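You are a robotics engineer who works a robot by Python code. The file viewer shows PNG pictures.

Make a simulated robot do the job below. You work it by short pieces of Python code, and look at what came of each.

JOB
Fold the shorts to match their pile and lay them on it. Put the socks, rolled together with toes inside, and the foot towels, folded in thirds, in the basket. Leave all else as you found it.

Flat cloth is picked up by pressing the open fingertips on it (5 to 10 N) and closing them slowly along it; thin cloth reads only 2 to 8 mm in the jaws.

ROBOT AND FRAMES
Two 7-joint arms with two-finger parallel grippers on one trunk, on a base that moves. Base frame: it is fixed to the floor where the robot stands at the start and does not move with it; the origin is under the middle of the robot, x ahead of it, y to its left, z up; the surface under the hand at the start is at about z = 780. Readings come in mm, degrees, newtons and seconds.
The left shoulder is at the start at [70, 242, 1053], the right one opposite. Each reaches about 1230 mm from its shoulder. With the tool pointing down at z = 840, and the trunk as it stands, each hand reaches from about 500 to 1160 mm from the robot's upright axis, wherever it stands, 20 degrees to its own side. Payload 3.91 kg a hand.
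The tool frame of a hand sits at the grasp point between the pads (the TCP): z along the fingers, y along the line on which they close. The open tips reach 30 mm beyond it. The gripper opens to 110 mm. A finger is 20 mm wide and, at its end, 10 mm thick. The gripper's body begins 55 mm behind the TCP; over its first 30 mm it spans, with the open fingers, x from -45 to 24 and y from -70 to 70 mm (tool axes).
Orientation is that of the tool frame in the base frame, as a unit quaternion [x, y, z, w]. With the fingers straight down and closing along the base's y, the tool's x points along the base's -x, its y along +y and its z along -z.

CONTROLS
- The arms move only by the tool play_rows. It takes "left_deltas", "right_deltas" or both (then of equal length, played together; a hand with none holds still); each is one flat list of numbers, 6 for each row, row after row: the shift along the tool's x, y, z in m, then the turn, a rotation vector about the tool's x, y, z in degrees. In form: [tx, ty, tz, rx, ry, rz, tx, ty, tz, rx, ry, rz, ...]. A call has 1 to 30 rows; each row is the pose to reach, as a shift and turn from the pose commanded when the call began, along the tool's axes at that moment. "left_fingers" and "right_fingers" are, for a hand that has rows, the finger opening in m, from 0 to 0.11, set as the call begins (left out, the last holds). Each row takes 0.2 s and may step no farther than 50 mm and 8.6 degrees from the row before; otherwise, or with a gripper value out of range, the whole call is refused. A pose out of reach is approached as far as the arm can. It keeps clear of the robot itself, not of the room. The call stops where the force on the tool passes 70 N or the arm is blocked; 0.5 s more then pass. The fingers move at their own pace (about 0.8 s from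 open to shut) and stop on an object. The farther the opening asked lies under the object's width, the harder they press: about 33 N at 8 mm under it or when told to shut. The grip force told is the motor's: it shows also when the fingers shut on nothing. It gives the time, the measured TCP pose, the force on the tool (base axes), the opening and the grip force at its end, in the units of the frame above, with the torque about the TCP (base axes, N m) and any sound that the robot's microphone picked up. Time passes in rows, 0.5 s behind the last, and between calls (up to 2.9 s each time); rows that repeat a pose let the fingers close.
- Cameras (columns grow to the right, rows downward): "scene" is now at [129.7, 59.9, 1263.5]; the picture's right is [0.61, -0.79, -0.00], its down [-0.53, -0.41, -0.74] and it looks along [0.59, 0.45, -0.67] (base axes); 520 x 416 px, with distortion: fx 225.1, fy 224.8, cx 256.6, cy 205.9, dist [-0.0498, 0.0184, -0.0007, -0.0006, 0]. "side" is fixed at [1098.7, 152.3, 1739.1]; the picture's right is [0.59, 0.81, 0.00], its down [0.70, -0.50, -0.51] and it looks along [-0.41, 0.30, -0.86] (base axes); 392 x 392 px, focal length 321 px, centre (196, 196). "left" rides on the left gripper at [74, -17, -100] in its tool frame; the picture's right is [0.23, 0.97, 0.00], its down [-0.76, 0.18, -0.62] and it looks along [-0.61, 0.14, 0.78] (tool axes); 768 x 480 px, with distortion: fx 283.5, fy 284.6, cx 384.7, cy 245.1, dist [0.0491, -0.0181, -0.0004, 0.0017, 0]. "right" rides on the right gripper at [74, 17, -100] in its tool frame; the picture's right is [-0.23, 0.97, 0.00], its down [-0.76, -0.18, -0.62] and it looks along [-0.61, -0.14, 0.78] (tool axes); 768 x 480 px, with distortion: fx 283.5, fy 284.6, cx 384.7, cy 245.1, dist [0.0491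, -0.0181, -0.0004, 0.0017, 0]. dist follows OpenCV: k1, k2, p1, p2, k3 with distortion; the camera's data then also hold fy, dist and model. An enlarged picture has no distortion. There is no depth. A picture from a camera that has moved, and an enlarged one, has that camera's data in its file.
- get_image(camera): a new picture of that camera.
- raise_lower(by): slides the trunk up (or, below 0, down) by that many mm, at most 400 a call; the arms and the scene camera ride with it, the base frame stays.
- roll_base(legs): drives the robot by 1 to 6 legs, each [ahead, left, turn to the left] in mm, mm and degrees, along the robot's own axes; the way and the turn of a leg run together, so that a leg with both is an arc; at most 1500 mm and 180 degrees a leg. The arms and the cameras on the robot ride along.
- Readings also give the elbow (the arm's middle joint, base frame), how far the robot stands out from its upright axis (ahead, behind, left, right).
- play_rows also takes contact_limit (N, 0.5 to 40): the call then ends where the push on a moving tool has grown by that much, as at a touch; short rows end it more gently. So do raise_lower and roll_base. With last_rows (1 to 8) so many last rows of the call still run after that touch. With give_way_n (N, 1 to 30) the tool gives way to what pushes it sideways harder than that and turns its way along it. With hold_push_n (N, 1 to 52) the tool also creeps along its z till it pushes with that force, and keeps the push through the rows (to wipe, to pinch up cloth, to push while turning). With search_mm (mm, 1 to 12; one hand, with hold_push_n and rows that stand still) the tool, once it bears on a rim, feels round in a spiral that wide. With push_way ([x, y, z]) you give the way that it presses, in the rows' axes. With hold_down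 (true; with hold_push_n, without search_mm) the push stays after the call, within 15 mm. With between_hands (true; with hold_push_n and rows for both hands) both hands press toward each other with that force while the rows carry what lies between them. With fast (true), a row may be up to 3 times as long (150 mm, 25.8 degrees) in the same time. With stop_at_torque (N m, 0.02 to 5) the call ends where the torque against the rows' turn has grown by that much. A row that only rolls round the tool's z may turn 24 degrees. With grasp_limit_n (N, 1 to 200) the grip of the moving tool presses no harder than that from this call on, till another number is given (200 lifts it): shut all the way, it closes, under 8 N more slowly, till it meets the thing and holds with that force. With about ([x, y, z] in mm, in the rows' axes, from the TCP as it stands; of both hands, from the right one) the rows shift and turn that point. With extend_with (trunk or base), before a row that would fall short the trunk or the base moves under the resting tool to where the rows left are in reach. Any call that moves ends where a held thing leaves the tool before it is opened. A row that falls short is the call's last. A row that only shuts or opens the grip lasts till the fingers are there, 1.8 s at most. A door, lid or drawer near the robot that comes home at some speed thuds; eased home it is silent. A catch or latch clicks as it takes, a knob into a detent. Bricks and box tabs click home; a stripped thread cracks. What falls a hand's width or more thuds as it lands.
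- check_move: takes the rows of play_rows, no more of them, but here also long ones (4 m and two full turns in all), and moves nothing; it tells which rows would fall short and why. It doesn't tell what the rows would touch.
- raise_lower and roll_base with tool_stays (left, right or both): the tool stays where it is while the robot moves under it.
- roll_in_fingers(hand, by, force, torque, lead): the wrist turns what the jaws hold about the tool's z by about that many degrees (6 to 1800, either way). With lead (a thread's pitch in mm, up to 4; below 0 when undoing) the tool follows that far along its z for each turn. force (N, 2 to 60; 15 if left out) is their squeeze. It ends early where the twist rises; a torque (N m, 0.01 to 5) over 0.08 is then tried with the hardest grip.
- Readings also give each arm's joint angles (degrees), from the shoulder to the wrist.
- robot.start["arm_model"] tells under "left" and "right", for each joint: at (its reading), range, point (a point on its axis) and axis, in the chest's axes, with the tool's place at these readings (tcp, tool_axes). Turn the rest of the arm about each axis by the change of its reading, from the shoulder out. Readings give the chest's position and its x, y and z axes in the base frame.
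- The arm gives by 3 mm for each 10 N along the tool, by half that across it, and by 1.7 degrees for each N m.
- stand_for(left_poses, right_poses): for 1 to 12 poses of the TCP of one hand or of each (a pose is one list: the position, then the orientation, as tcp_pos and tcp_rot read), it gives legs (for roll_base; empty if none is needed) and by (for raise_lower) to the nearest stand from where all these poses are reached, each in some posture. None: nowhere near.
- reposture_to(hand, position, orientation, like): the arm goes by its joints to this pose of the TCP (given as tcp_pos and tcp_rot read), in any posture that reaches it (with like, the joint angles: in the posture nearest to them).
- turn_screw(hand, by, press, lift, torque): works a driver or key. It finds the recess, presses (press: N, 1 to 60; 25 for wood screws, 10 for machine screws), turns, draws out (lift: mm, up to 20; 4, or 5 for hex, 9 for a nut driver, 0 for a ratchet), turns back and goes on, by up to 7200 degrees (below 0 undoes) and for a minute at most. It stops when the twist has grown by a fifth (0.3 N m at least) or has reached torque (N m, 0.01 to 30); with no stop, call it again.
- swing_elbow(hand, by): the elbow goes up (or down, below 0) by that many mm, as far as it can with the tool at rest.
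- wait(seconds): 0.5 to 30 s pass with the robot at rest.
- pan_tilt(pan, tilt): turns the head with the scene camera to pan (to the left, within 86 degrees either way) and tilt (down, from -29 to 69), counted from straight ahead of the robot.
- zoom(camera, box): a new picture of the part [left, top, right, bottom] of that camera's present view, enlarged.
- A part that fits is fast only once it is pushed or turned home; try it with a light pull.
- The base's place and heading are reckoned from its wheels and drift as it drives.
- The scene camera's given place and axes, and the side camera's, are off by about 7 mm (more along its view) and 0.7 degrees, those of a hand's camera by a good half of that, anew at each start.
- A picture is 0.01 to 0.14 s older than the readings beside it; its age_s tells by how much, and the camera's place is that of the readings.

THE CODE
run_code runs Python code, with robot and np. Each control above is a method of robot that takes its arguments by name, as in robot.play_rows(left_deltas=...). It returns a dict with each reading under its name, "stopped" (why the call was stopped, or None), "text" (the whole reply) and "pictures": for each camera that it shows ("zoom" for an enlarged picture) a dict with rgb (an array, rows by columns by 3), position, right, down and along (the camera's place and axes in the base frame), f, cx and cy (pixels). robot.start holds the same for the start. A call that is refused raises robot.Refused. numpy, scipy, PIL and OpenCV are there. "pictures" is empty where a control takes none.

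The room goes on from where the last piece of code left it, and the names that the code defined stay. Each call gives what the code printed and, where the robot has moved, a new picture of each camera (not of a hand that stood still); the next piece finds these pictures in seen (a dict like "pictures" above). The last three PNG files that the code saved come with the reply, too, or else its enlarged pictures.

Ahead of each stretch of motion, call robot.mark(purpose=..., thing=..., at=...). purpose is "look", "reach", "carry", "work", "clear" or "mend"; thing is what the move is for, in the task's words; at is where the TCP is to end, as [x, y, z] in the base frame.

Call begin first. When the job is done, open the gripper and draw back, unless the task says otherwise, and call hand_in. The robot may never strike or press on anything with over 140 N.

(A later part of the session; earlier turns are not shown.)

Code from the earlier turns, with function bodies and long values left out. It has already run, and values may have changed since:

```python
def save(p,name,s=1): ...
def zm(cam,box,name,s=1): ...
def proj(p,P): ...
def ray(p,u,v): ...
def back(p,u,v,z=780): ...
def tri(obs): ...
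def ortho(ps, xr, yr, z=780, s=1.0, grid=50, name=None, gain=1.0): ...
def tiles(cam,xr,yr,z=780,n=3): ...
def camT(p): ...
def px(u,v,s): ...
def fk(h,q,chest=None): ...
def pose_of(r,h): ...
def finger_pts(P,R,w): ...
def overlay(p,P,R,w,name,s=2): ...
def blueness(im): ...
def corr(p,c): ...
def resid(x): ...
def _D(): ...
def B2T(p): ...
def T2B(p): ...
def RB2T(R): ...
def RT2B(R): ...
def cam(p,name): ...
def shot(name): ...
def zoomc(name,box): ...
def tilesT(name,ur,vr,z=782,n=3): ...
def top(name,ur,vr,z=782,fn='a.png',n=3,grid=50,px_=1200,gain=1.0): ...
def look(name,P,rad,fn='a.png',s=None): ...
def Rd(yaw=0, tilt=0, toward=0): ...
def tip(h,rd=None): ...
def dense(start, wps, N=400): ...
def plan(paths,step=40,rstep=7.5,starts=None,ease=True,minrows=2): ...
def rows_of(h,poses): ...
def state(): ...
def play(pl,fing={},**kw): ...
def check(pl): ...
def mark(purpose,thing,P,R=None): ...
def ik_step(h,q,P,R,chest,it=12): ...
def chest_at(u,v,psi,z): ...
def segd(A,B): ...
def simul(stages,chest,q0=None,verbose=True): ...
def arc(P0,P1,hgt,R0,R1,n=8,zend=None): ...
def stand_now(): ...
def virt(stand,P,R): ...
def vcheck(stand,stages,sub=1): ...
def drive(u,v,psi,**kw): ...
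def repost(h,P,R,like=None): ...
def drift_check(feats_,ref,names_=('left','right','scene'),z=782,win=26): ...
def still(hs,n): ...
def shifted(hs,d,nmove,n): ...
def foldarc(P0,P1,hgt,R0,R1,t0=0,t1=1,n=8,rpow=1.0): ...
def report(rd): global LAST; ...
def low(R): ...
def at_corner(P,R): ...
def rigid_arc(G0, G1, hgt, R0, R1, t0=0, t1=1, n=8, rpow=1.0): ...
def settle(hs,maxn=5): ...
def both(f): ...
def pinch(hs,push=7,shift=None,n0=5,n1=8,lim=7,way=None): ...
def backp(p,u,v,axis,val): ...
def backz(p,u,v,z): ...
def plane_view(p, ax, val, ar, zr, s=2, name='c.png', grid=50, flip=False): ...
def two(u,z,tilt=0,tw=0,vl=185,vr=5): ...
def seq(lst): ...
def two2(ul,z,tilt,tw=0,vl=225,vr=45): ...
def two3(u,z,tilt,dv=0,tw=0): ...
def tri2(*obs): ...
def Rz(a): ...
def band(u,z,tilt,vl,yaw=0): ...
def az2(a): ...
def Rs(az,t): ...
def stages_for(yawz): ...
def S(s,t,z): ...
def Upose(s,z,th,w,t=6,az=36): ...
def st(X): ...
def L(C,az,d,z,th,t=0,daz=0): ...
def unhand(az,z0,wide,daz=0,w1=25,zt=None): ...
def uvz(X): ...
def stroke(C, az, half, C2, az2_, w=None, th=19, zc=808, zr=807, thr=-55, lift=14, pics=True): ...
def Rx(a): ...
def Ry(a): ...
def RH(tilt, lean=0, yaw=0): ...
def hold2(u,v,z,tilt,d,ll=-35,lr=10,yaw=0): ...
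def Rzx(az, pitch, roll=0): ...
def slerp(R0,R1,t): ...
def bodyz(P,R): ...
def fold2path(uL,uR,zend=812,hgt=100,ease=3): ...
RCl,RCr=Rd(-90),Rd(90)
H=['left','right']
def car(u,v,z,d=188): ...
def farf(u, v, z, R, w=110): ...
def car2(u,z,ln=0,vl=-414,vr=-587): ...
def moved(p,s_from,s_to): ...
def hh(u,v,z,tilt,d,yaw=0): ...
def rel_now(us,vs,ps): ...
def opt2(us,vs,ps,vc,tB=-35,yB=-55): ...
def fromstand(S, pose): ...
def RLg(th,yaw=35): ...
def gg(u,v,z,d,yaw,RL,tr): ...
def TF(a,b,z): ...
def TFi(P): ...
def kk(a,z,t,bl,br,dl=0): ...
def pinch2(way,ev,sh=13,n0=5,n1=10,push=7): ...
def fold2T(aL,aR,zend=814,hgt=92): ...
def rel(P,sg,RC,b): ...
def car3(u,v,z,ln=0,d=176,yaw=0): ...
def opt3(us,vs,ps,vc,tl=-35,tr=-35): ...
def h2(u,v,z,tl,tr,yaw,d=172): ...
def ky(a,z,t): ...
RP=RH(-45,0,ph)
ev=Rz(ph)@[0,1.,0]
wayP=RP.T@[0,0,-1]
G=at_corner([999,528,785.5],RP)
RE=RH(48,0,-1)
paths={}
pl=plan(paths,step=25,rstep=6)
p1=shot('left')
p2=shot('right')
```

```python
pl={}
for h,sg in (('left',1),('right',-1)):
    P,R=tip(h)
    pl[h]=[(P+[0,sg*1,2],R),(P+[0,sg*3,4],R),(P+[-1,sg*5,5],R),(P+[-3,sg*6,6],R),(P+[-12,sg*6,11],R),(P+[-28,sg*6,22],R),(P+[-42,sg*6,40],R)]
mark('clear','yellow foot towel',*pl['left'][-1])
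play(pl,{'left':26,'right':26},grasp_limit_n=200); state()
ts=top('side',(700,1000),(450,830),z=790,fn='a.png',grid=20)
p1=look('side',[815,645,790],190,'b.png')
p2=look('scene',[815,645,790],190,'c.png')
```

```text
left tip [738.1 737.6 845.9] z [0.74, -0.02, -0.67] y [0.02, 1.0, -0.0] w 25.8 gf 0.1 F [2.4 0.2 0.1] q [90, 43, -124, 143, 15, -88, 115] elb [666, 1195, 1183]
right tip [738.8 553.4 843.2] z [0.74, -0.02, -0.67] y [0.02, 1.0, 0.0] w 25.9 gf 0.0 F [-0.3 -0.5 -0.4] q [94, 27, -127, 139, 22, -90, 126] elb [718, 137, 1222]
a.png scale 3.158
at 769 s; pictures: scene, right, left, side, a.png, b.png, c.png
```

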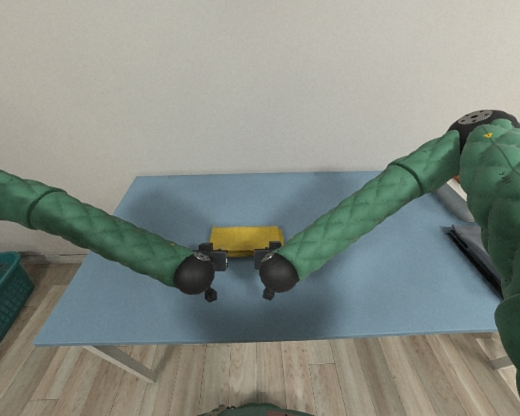

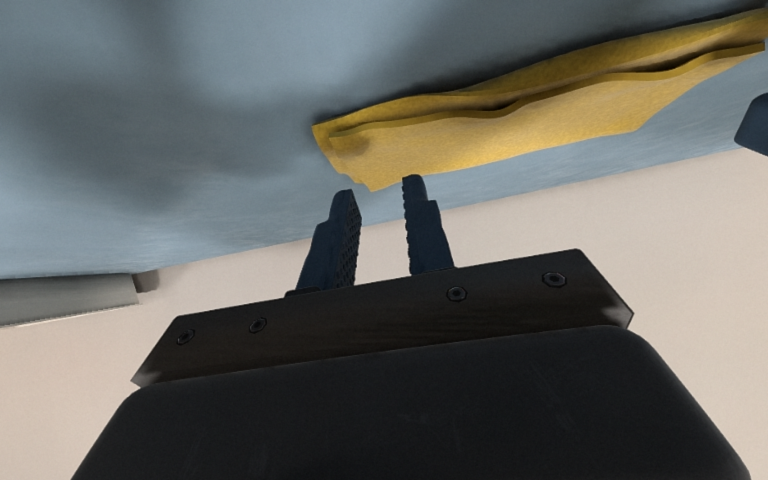

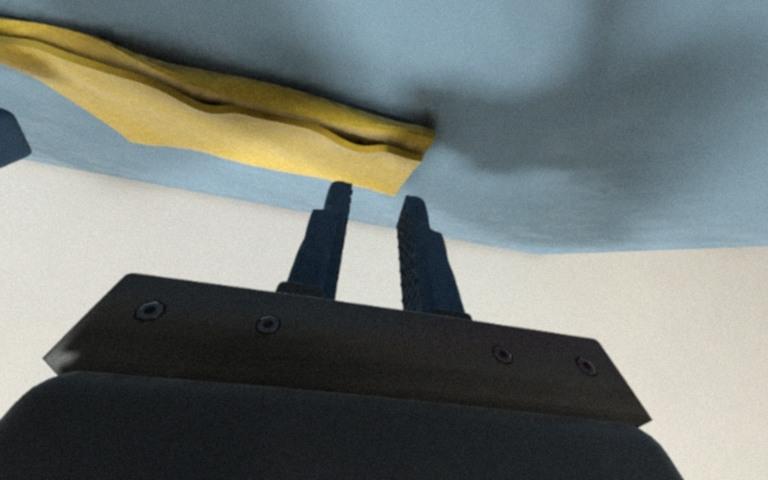

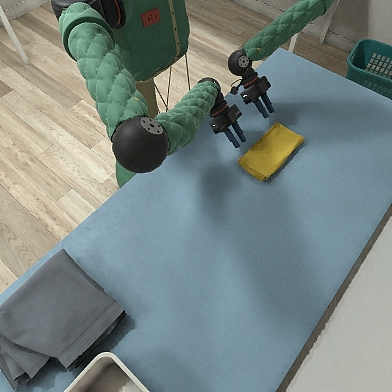

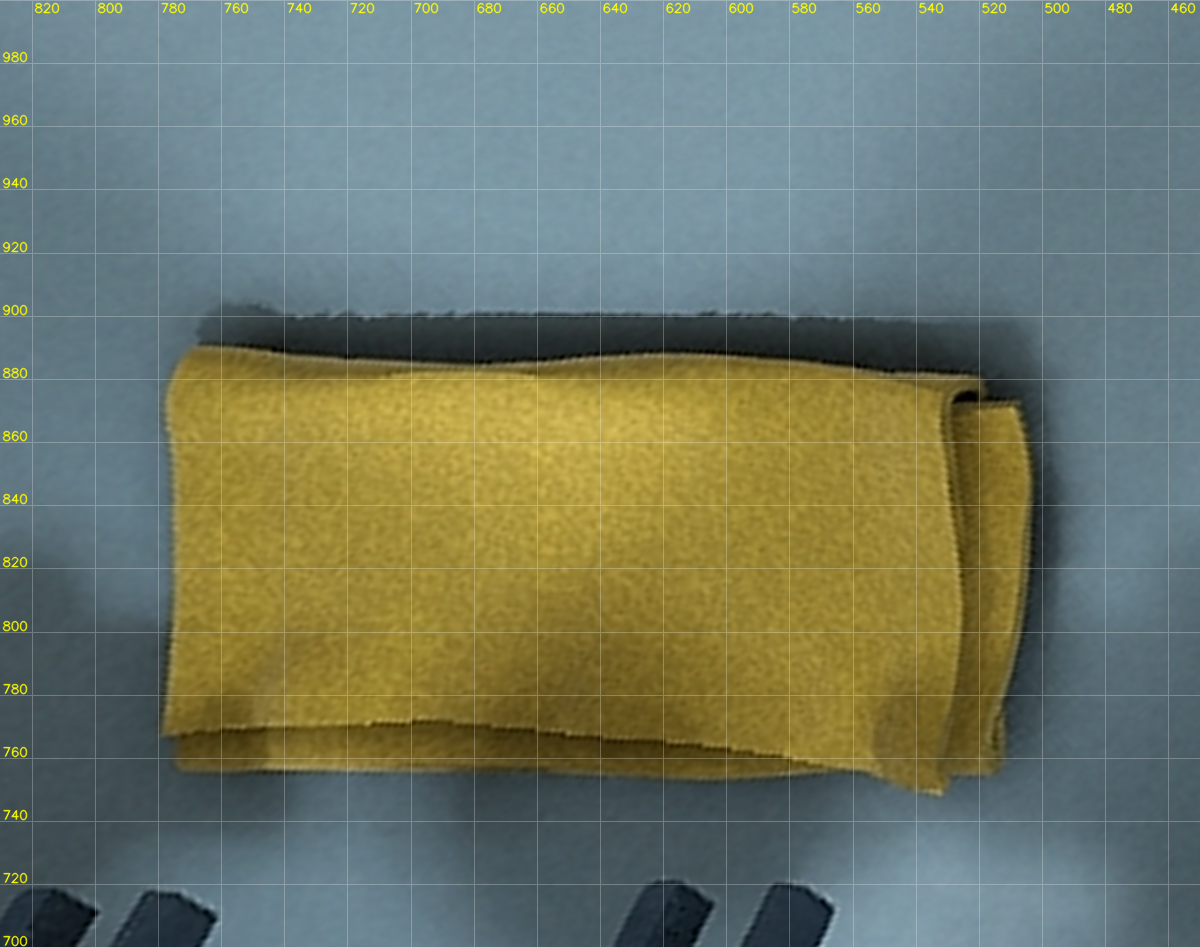

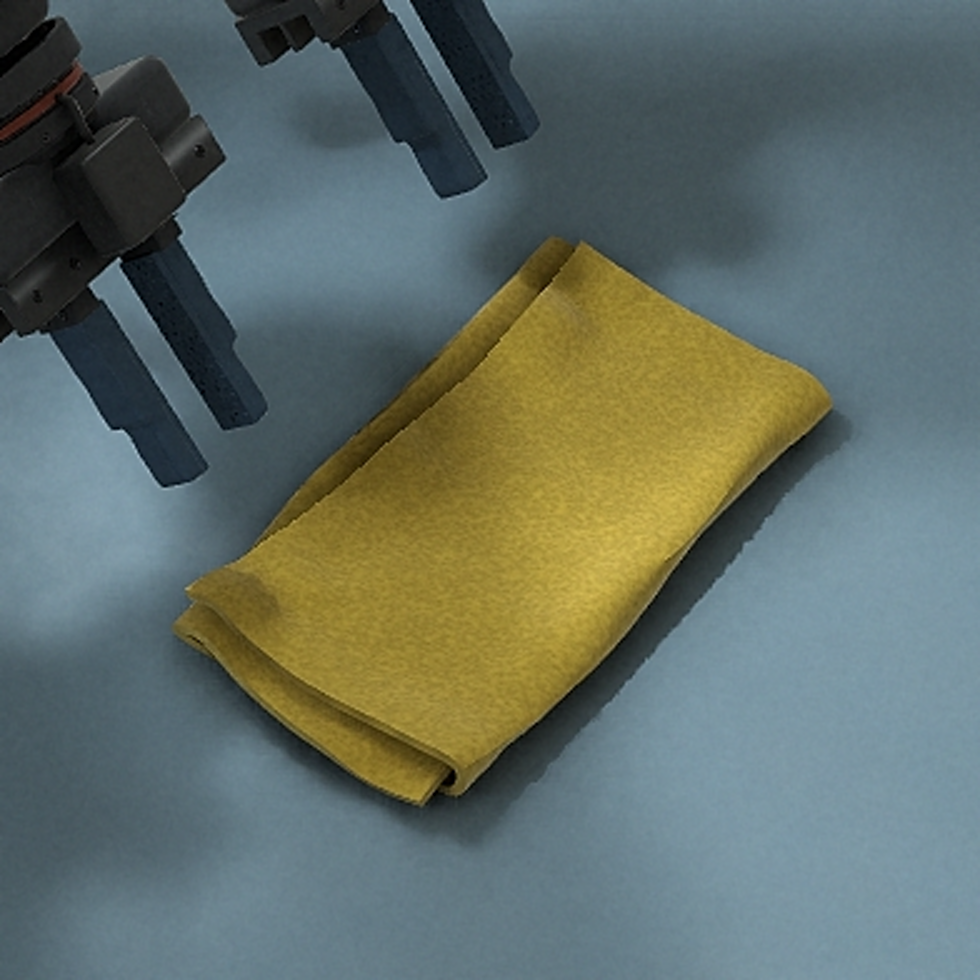

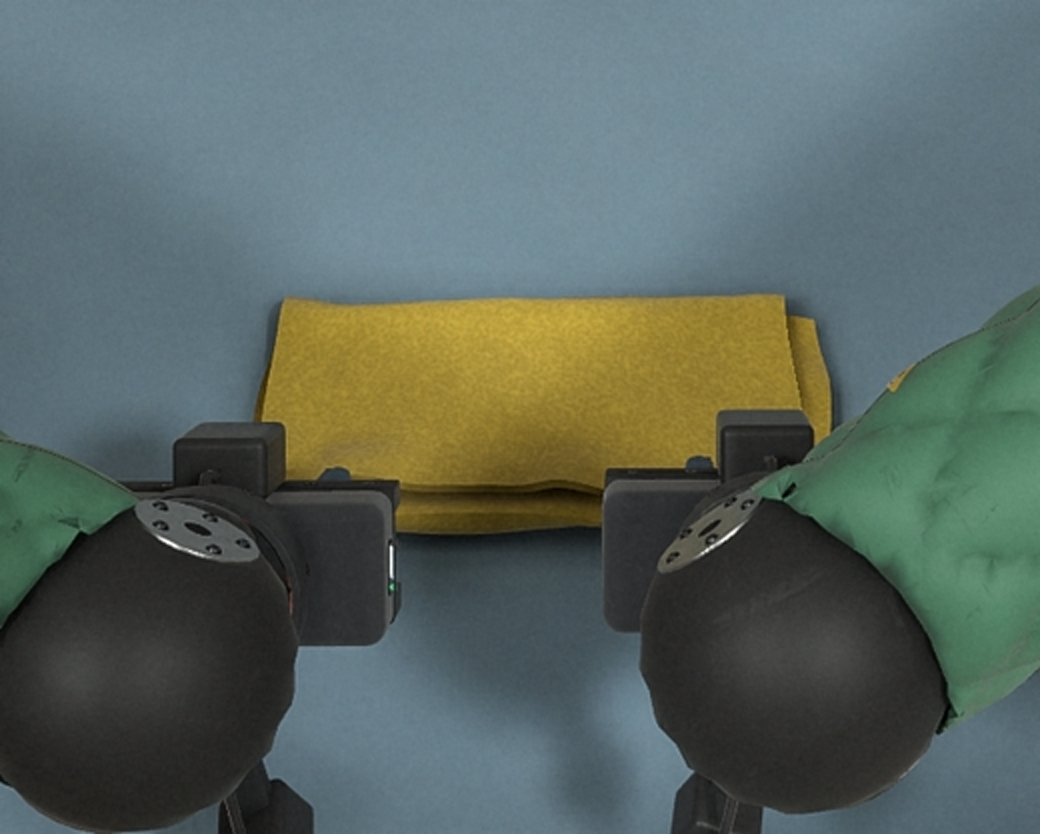

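```python
PL,RL=tip('left'); PR,RR=tip('right')
GL=np.array([861,734,794.]); GR=np.array([859,556,794.])
paths={'left':[(np.array([795,750,868.]),slerp(RL,RCl,0.5)),(GL+[-4,2,50],slerp(RL,RCl,0.93)),(GL+[0,0,30],RCl)],
       'right':[(np.array([795,540,868.]),slerp(RR,RCr,0.5)),(GR+[-4,-2,50],slerp(RR,RCr,0.93)),(GR+[0,0,30],RCr)]}
simul([('turn',paths)],chest_at(*stand_now()))
pl=plan(paths); rd=check(pl); print(len(pl['left']))
print(np.round(RCl,2),np.round(RCr,2))
print([ (j['range']) for j in robot.start['arm_model']['left']['joints']] if 'joints' in robot.start['arm_model']['left'] else robot.start['arm_model']['left'].keys())
```

```text
turn rows 15 err {'left': 0, 'right': 0} gap 178 elbz 1200 {'left': [105, 35, -129, 111, 92, -58, -17], 'right': [108, 22, -132, 107, 98, -53, -15]}
check: every row is in reach
15
[[-0.  1.  0.]
 [ 1.  0.  0.]
 [ 0.  0. -1.]] [[-0. -1.  0.]
 [-1.  0.  0.]
 [ 0.  0. -1.]]
dict_keys(['at', 'range', 'point', 'axis', 'slides', 'tcp', 'tool_axes'])
at 769 s; pictures: scene, side
```

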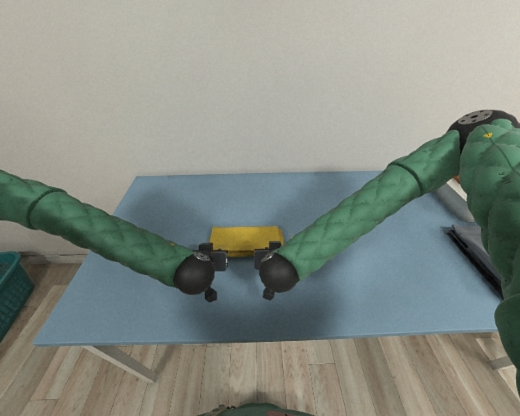

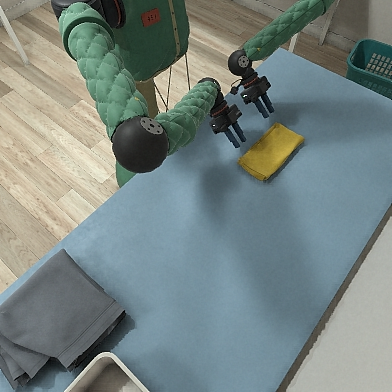

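```python
mark('reach','yellow foot towel',GL,RCl)
play(pl,{'left':52,'right':52}); state()
ts=top('left',(730,930),(620,840),z=792,fn='a.png',grid=20)
ts=top('right',(730,930),(450,670),z=792,fn='b.png',grid=20)
```

```text
left tip [862.1 733.5 822.9] z [-0.0, -0.01, -1.0] y [1.0, 0.0, -0.0] w 51.8 gf 0.1 F [-0.1  0.2 -0.5] q [104, 37, -125, 113, 90, -61, -16] elb [694, 1145, 1291]
right tip [860.1 555.6 823.9] z [0.0, 0.0, -1.0] y [-1.0, -0.0, -0.0] w 52.0 gf 0.0 F [ 0.2 -0.3 -0.3] q [104, 26, -125, 109, 93, -58, -13] elb [712, 147, 1309]
a.png scale 5.0
b.png scale 5.0
at 773 s; pictures: scene, right, left, side, a.png, b.png
```

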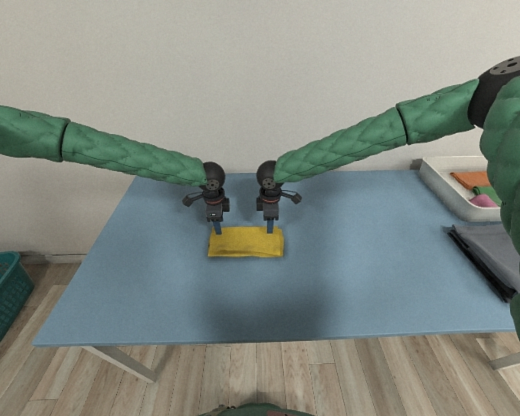

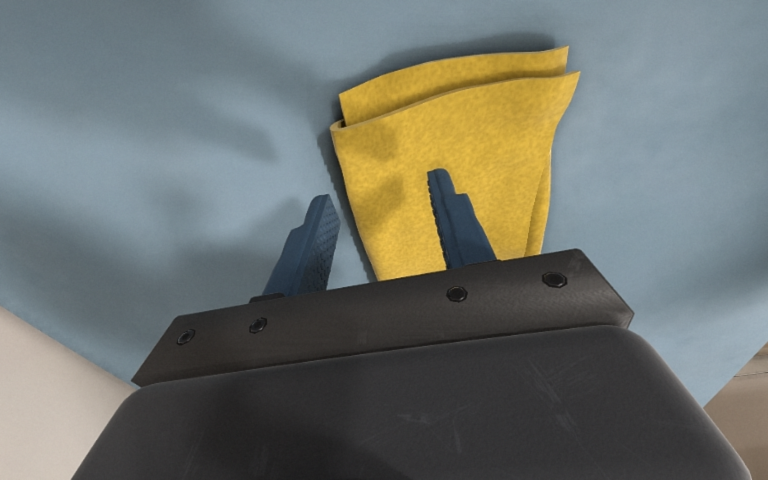

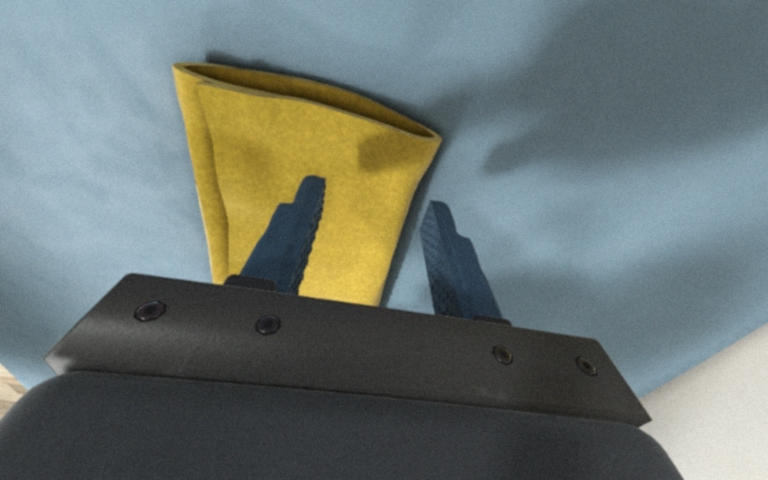

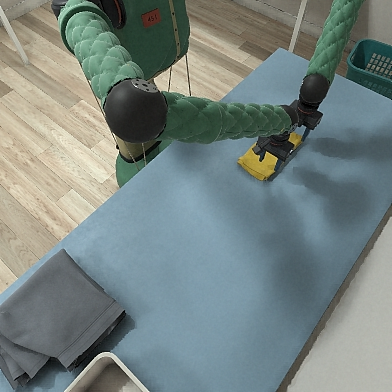

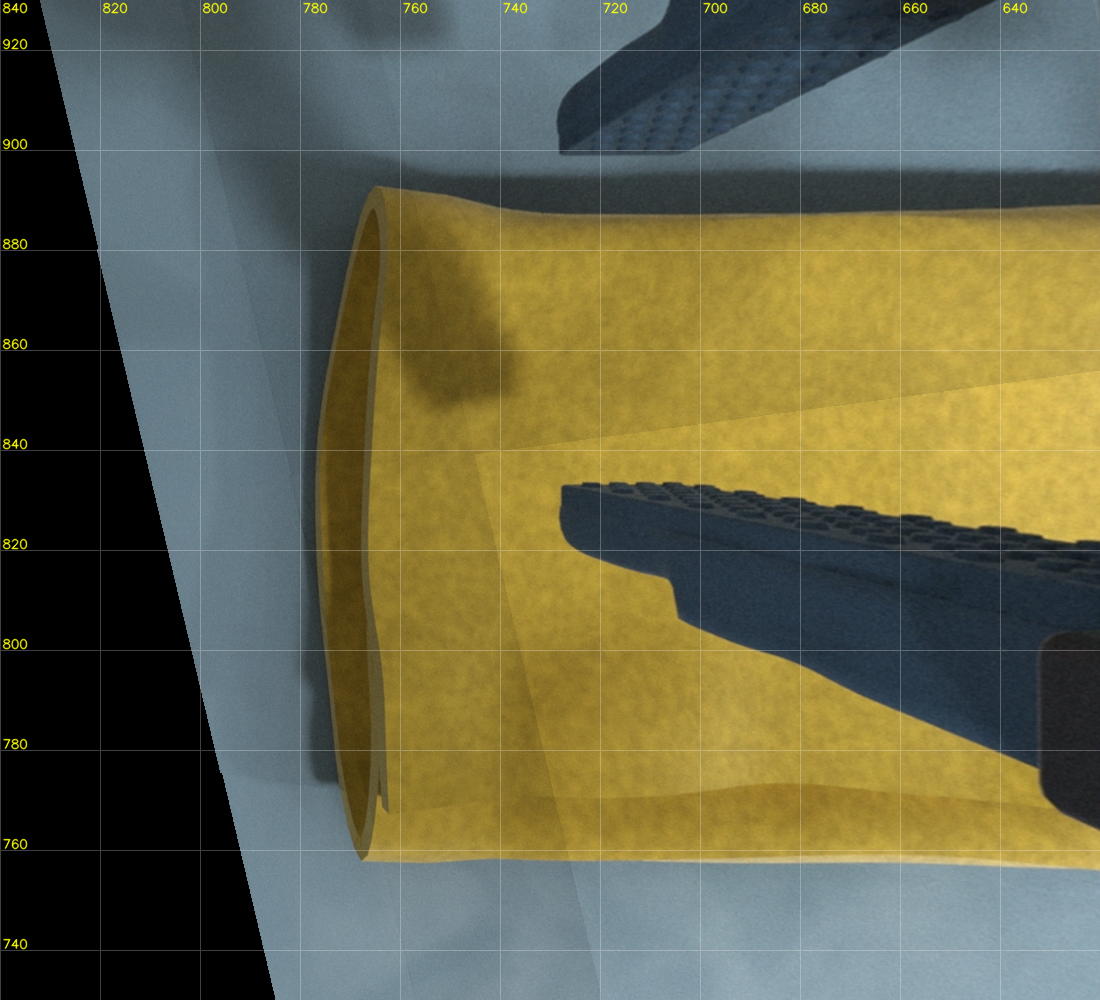

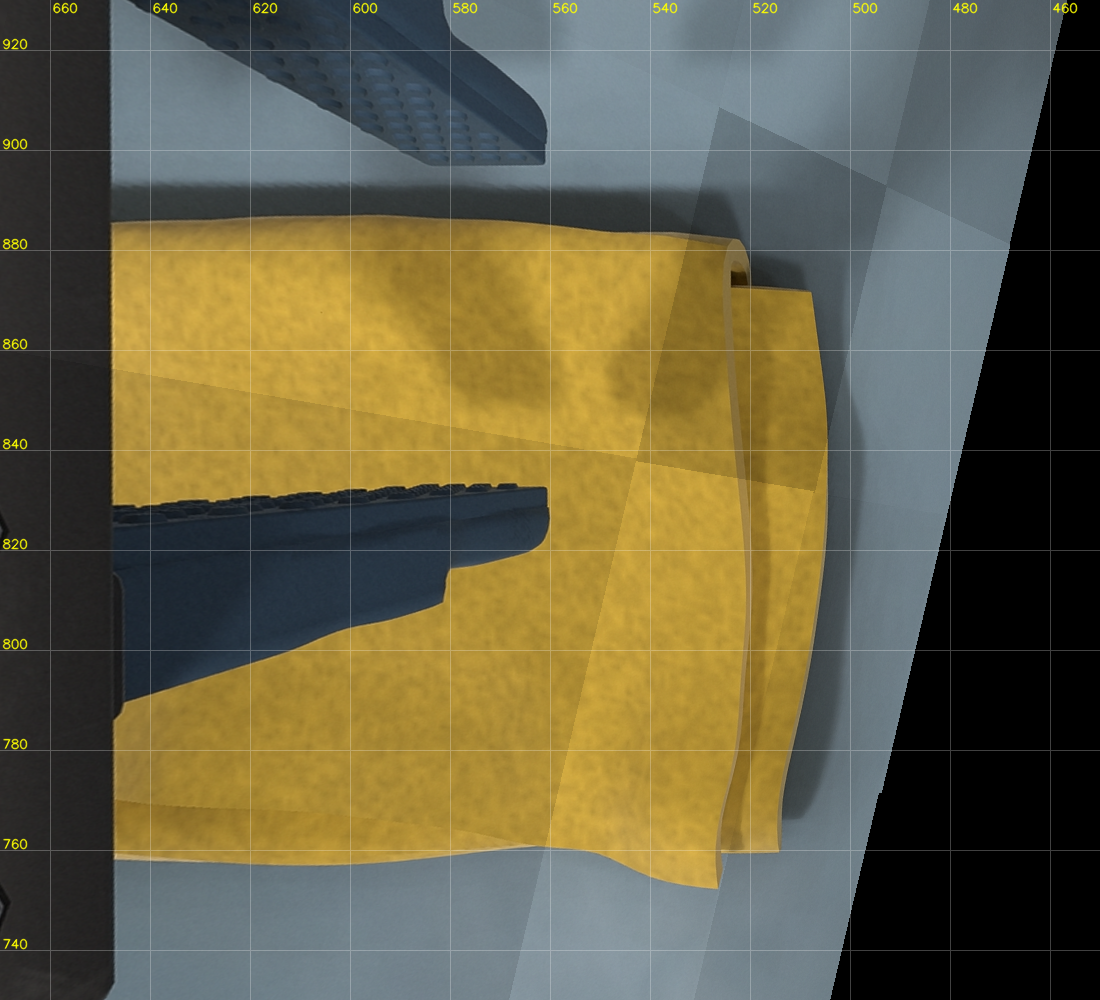

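```python
GL=np.array([862,732.5,794.]); GR=np.array([859,556.5,794.])
mark('reach','yellow foot towel',GL,RCl)
play(plan({'left':[(GL,RCl)],'right':[(GR,RCr)]},step=15))
play(still(H,5),hold_push_n=7); state()
play(still(H,11),{'left':0,'right':0},hold_push_n=7,grasp_limit_n=7); state()
play(still(H,2),{'left':0,'right':0},hold_push_n=5,grasp_limit_n=15); state()
p1=shot('left'); save(p1,'a.png',1.3); p2=shot('right'); save(p2,'b.png',1.3)
p3=look('scene',[830,645,800],190,'c.png')
```

```text
left tip [861.5 732.2 788.8] z [0.0, 0.01, -1.0] y [1.0, -0.01, 0.0] w 51.8 gf 0.0 F [0.9 0.3 6.3] q [101, 36, -126, 111, 87, -60, -15] elb [704, 1135, 1271]
right tip [858.7 556.9 788.6] z [-0.0, 0.0, -1.0] y [-1.0, -0.0, 0.0] w 52.0 gf 0.1 F [ 0.4 -0.1  5. ] q [102, 26, -126, 108, 90, -57, -12] elb [720, 153, 1284]
left tip [861.  731.9 788.7] z [-0.01, 0.0, -1.0] y [1.0, -0.0, -0.01] w 18.4 gf 4.8 F [-1.7 -0.1  6.7] q [101, 36, -126, 111, 88, -60, -15] elb [703, 1136, 1269]
right tip [859.1 556.9 788.4] z [-0.0, 0.0, -1.0] y [-1.0, -0.0, 0.0] w 17.8 gf 5.8 F [ 0.6 -0.6  7.2] q [101, 26, -126, 108, 91, -58, -13] elb [720, 153, 1282]
left tip [861.2 731.9 789. ] z [-0.0, 0.0, -1.0] y [1.0, -0.0, -0.0] w 14.2 gf 10.9 F [-2.2 -0.5  6.1] q [101, 36, -126, 111, 87, -60, -15] elb [704, 1137, 1269]
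right tip [859.2 556.7 789.1] z [0.0, 0.0, -1.0] y [-1.0, -0.0, -0.0] w 15.1 gf 9.7 F [ 1.  -0.6  5.6] q [101, 26, -126, 108, 90, -57, -12] elb [720, 152, 1282]
at 782 s; pictures: scene, right, left, side, a.png, b.png, c.png
```

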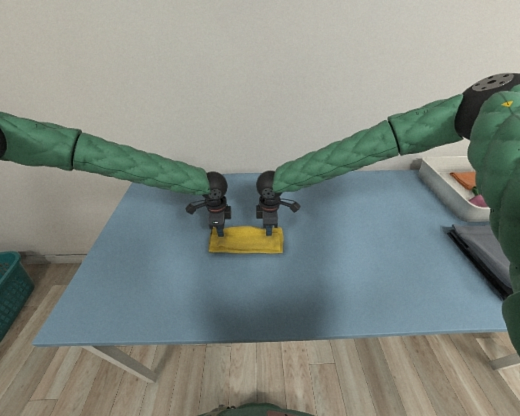

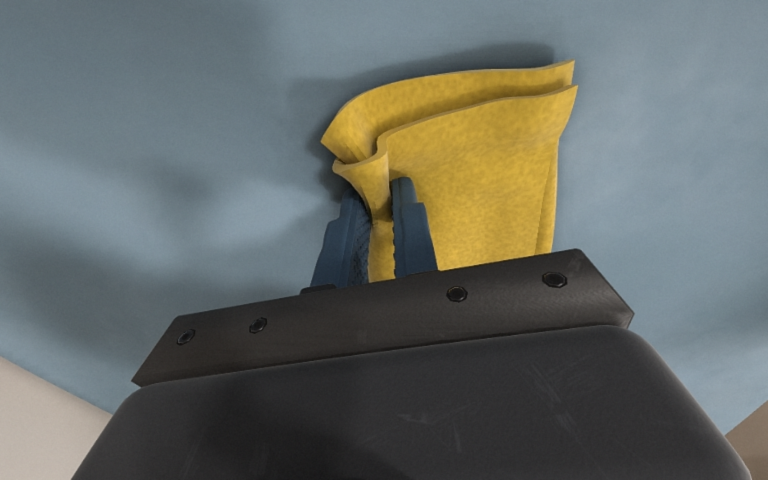

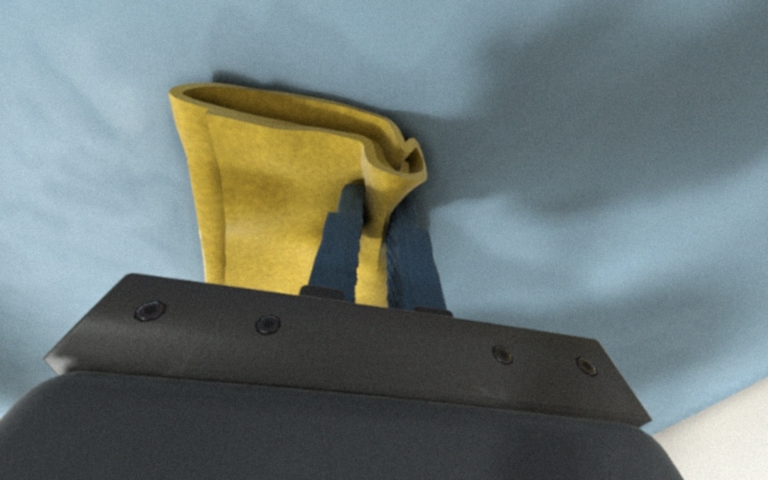

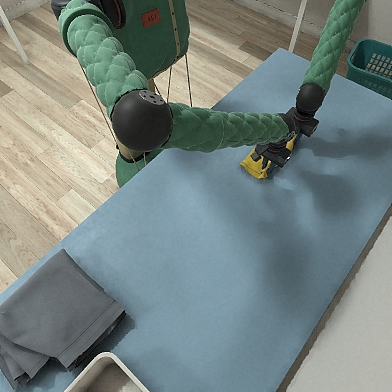

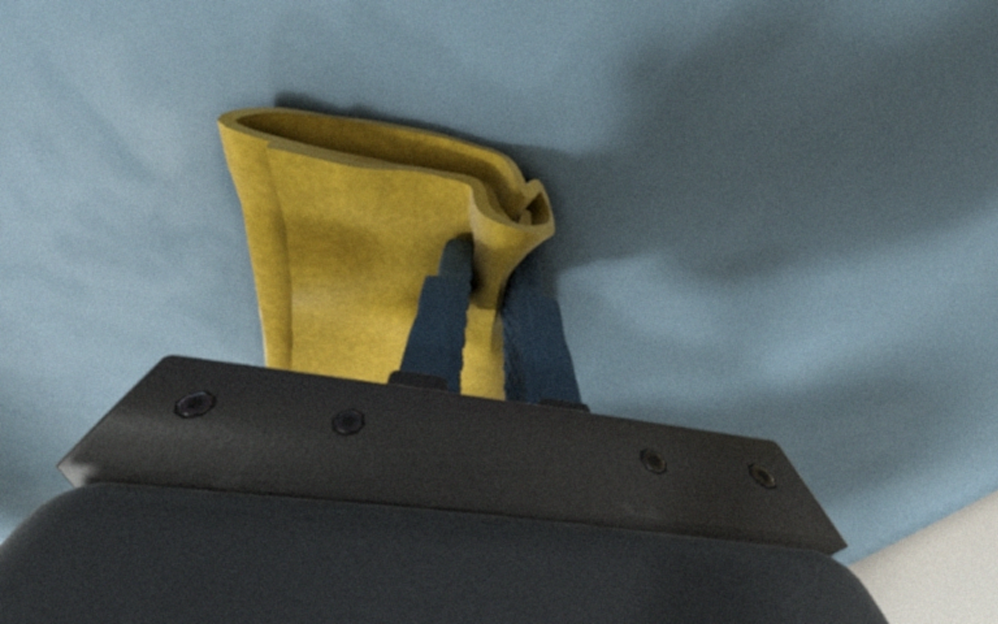

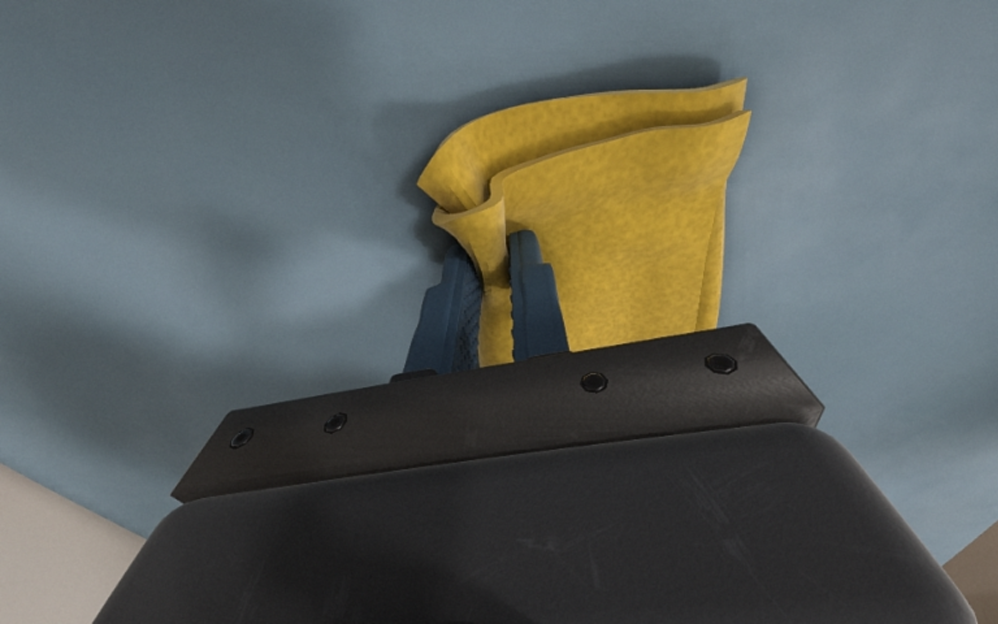

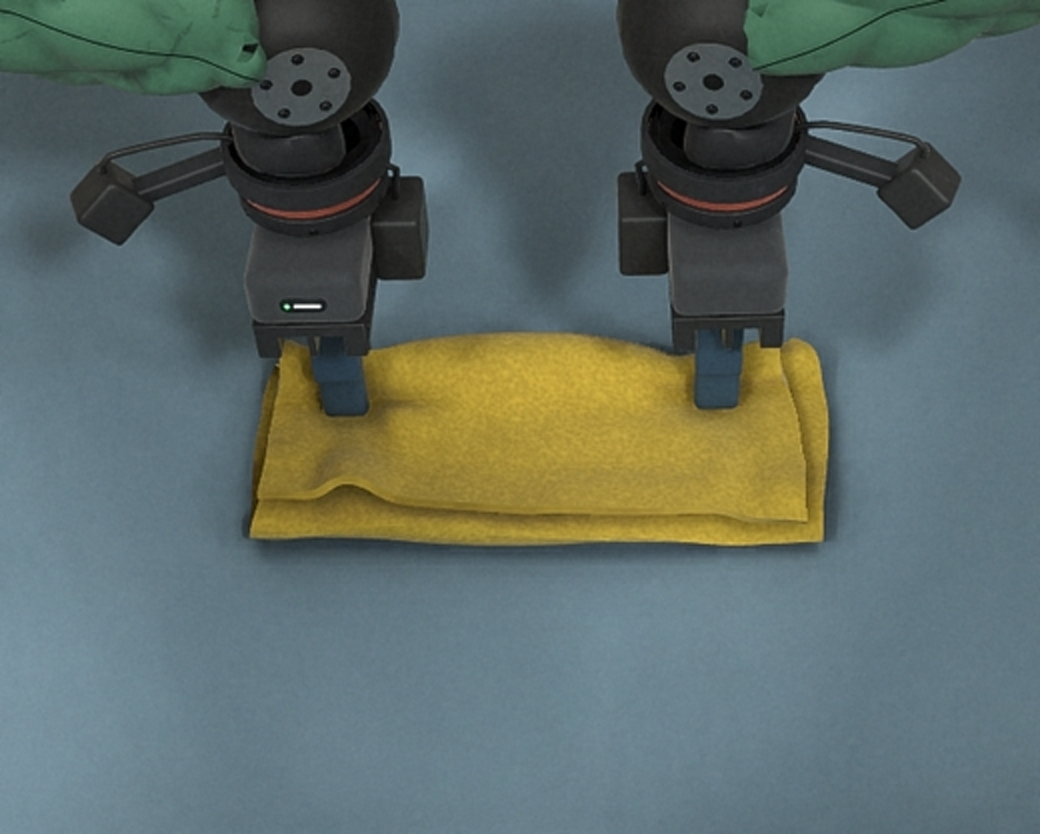

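```python
S=(170,-300,0,stand_now()[3]); print(stand_now())
hov=car3(1075,-502,1005,0,175)
hv={h:fromstand(S,hov[h]) for h in H}
for h in H: print(h,np.round(hv[h][0]))
lift=seq([car3(852,644.3,830,0,175,-0.6),car3(825,644.3,880,0,175,-0.6),car3(830,635,935,0,175,-0.8),car3(930,545,995,0,175,-1.3),hv])
q=simul([('lift',lift)],chest_at(*stand_now()))
lay=seq([car3(1085,-502,910,0,175),car3(1110,-502,875,3,175),car3(1145,-502,845,7,175),car3(1165,-502,828,10,175)])
simul([('lay',lay)],chest_at(*S),q0=q)
pl=plan(lift); rd=check(pl); print(len(pl['left']))
p=look('side',[1000,-250,800],300,'a.png')
```

```text
(np.float64(165.83546573013766), np.float64(616.5491583373094), np.float64(-1.5500000000000007), 1203.9)
left [1067.  478. 1005.]
right [1063.  303. 1005.]
lift rows 14 err {'left': 0, 'right': 0} gap 175 elbz 1288 {'left': [107, 5, -119, 67, 118, -73, -37], 'right': [112, 37, -124, 82, 111, -74, -54]}
lay rows 7 err {'left': 0, 'right': 0} gap 175 elbz 1222 {'left': [93, -1, -123, 52, 107, -61, -40], 'right': [97, 31, -125, 68, 102, -56, -56]}
check: every row is in reach
14
at 782 s; pictures: scene, side, a.png
```

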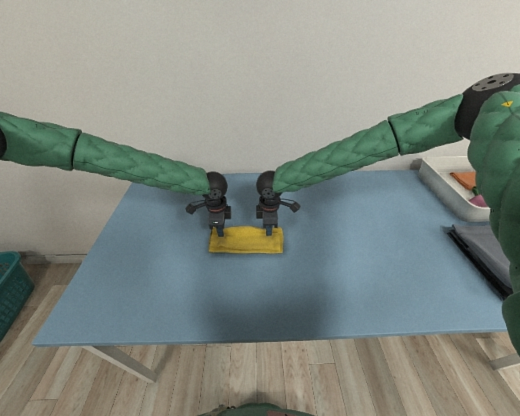

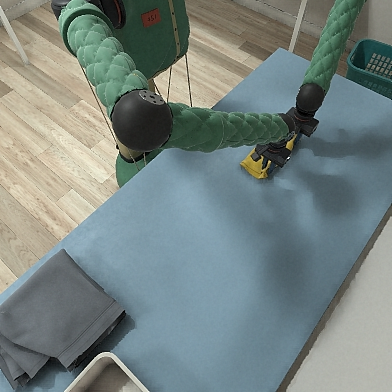

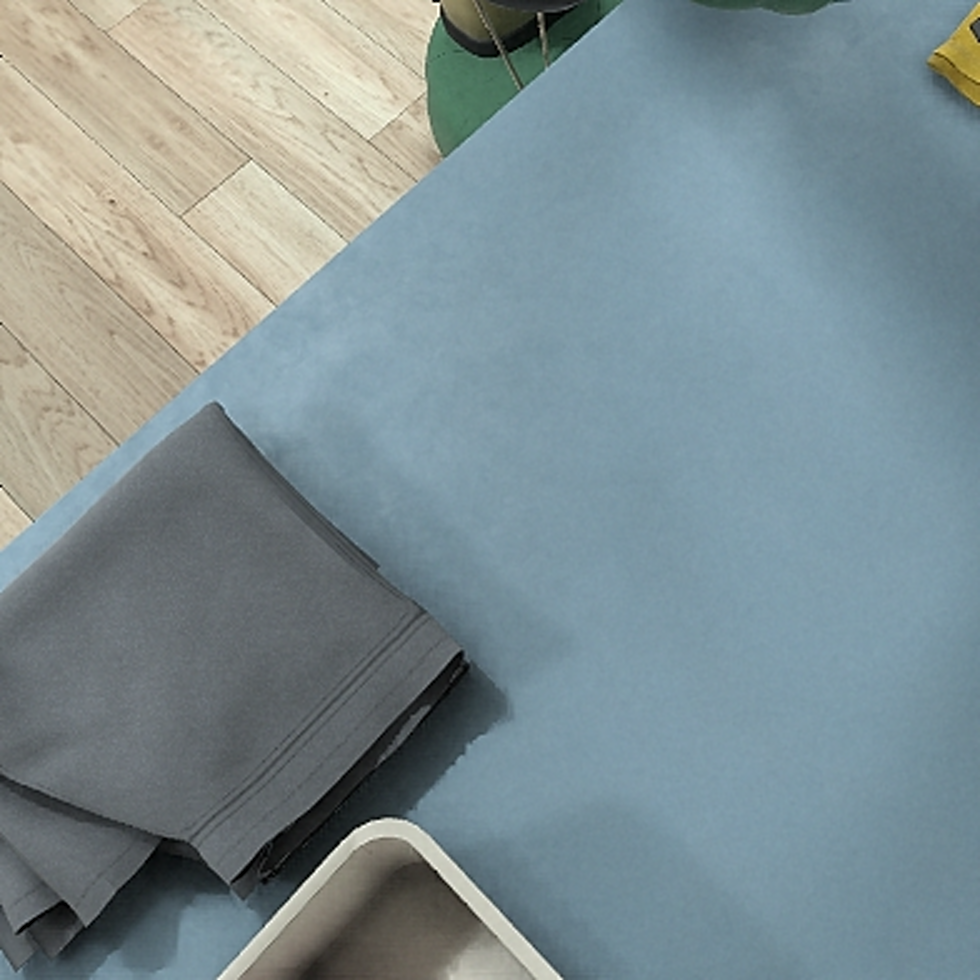

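```python
mark('carry','yellow foot towel',*car3(1165,-502,828,10,175)['left'])
pl=plan(lift,step=32)
play(pl); state()
p3=look('scene',[1065,390,950],200,'a.png')
p4=look('side',[1065,390,950],200,'b.png')
```

```text
left tip [1067.1  478.1 1003.3] z [0.01, -0.0, -1.0] y [1.0, -0.02, 0.01] w 12.8 gf 13.3 F [ 0.3  0.  -0.7] q [105, 8, -111, 71, 110, -77, -32] elb [771, 885, 1329]
right tip [1062.4  302.3 1002.5] z [0.0, -0.0, -1.0] y [-1.0, 0.02, -0.0] w 12.8 gf 14.3 F [ 0.2  0.  -0.6] q [111, 40, -120, 84, 108, -76, -52] elb [637, 42, 1344]
at 788 s; pictures: scene, right, left, side, a.png, b.png
```

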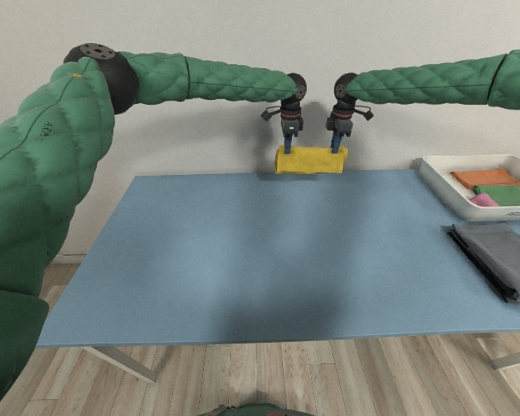

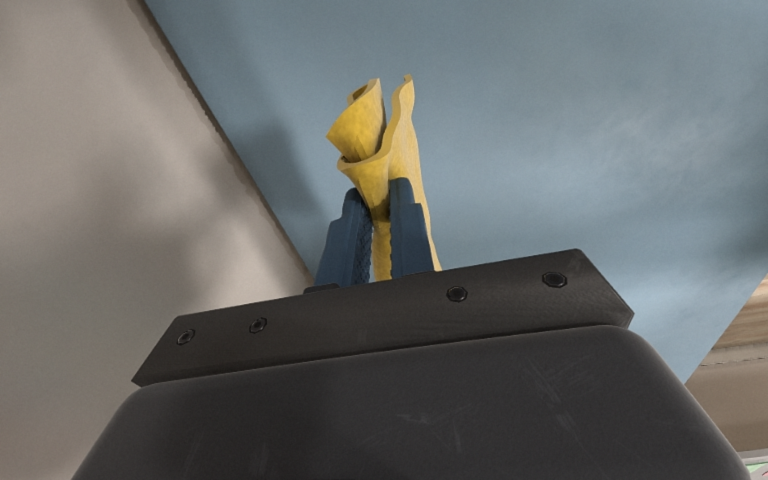

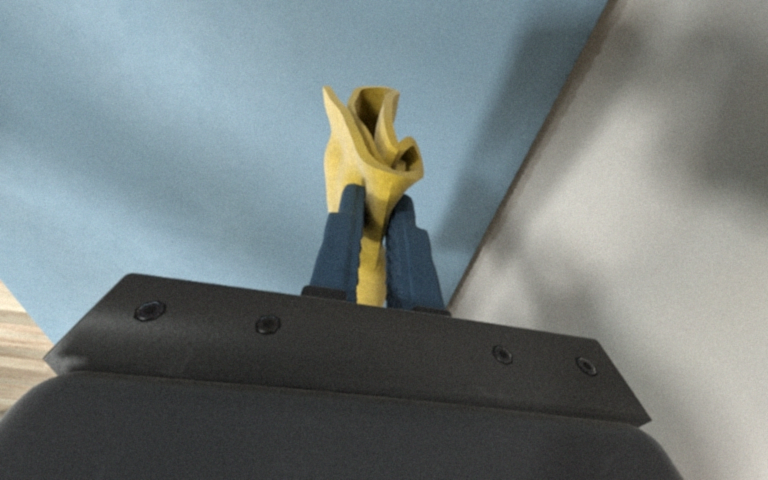

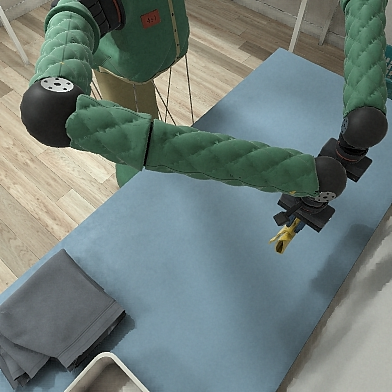

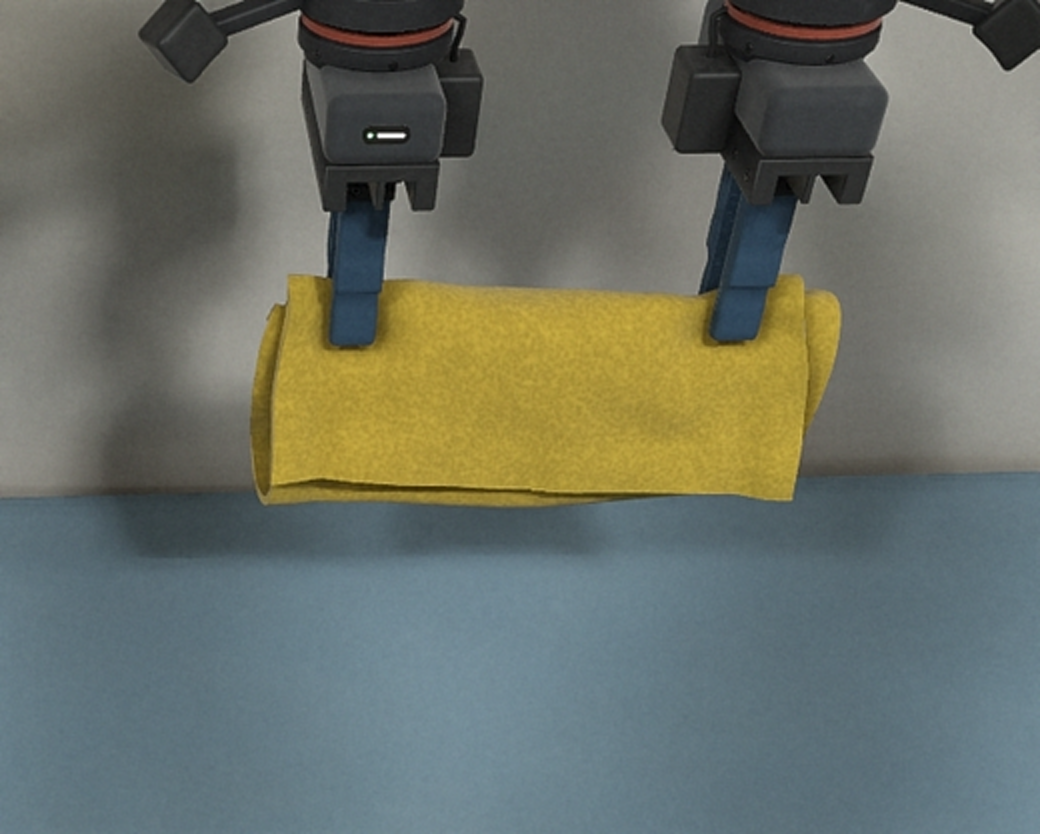

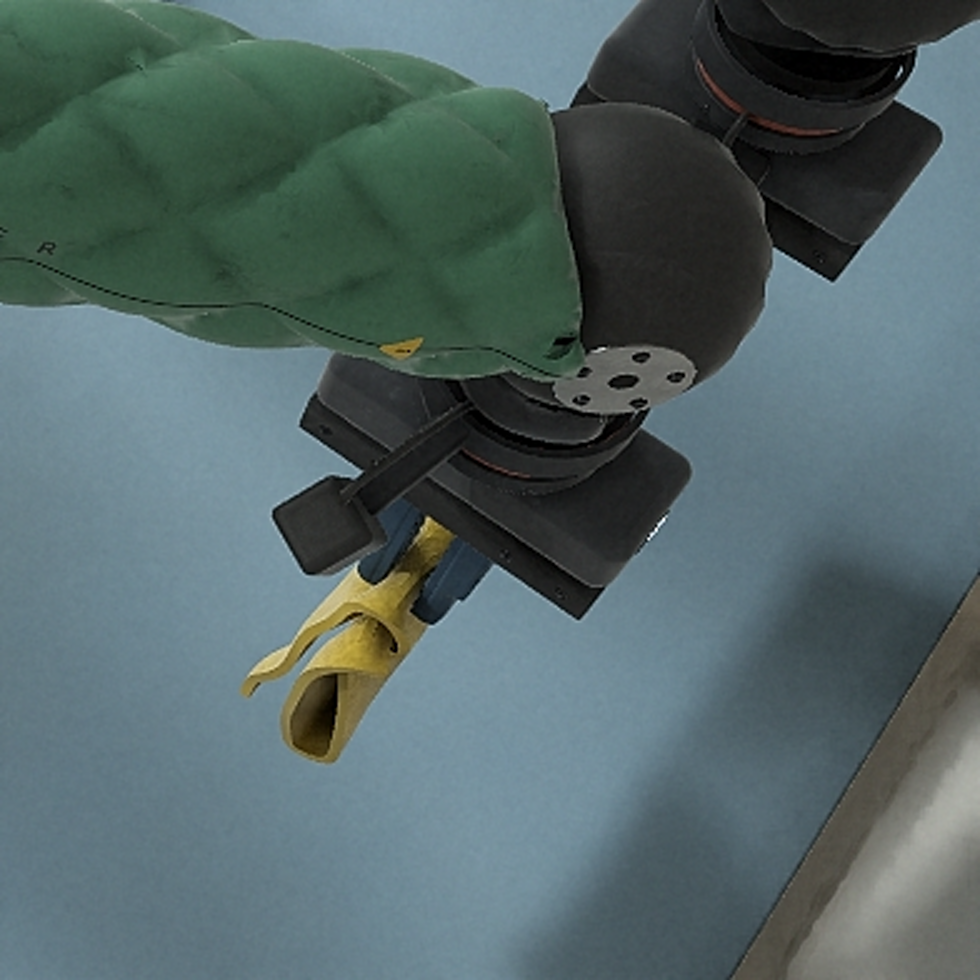

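```python
drive(170,-300,0); state()
p3=look('scene',[1075,-470,880],280,'a.png')
p1=shot('left'); save(p1,'b.png',1.5); p1['s']=1.5; p2=shot('right'); save(p2,'c.png',1.5); p2['s']=1.5
```

```text
stand [ 169.6 -318.3   -0.1 1203.9]
left tip [1074.1 -430.6 1003.2] z [0.01, -0.0, -1.0] y [1.0, 0.01, 0.01] w 12.8 gf 13.2 F [ 0.2 -0.  -0.7] q [105, 8, -111, 71, 110, -77, -32] elb [765, -32, 1329]
right tip [1074.7 -606.4 1002.3] z [0.0, -0.0, -1.0] y [-1.0, -0.0, -0.0] w 12.8 gf 14.5 F [ 0.1  0.2 -0.4] q [111, 39, -120, 84, 108, -76, -52] elb [657, -880, 1344]
at 794 s; pictures: scene, right, left, side, a.png, b.png, c.png
```

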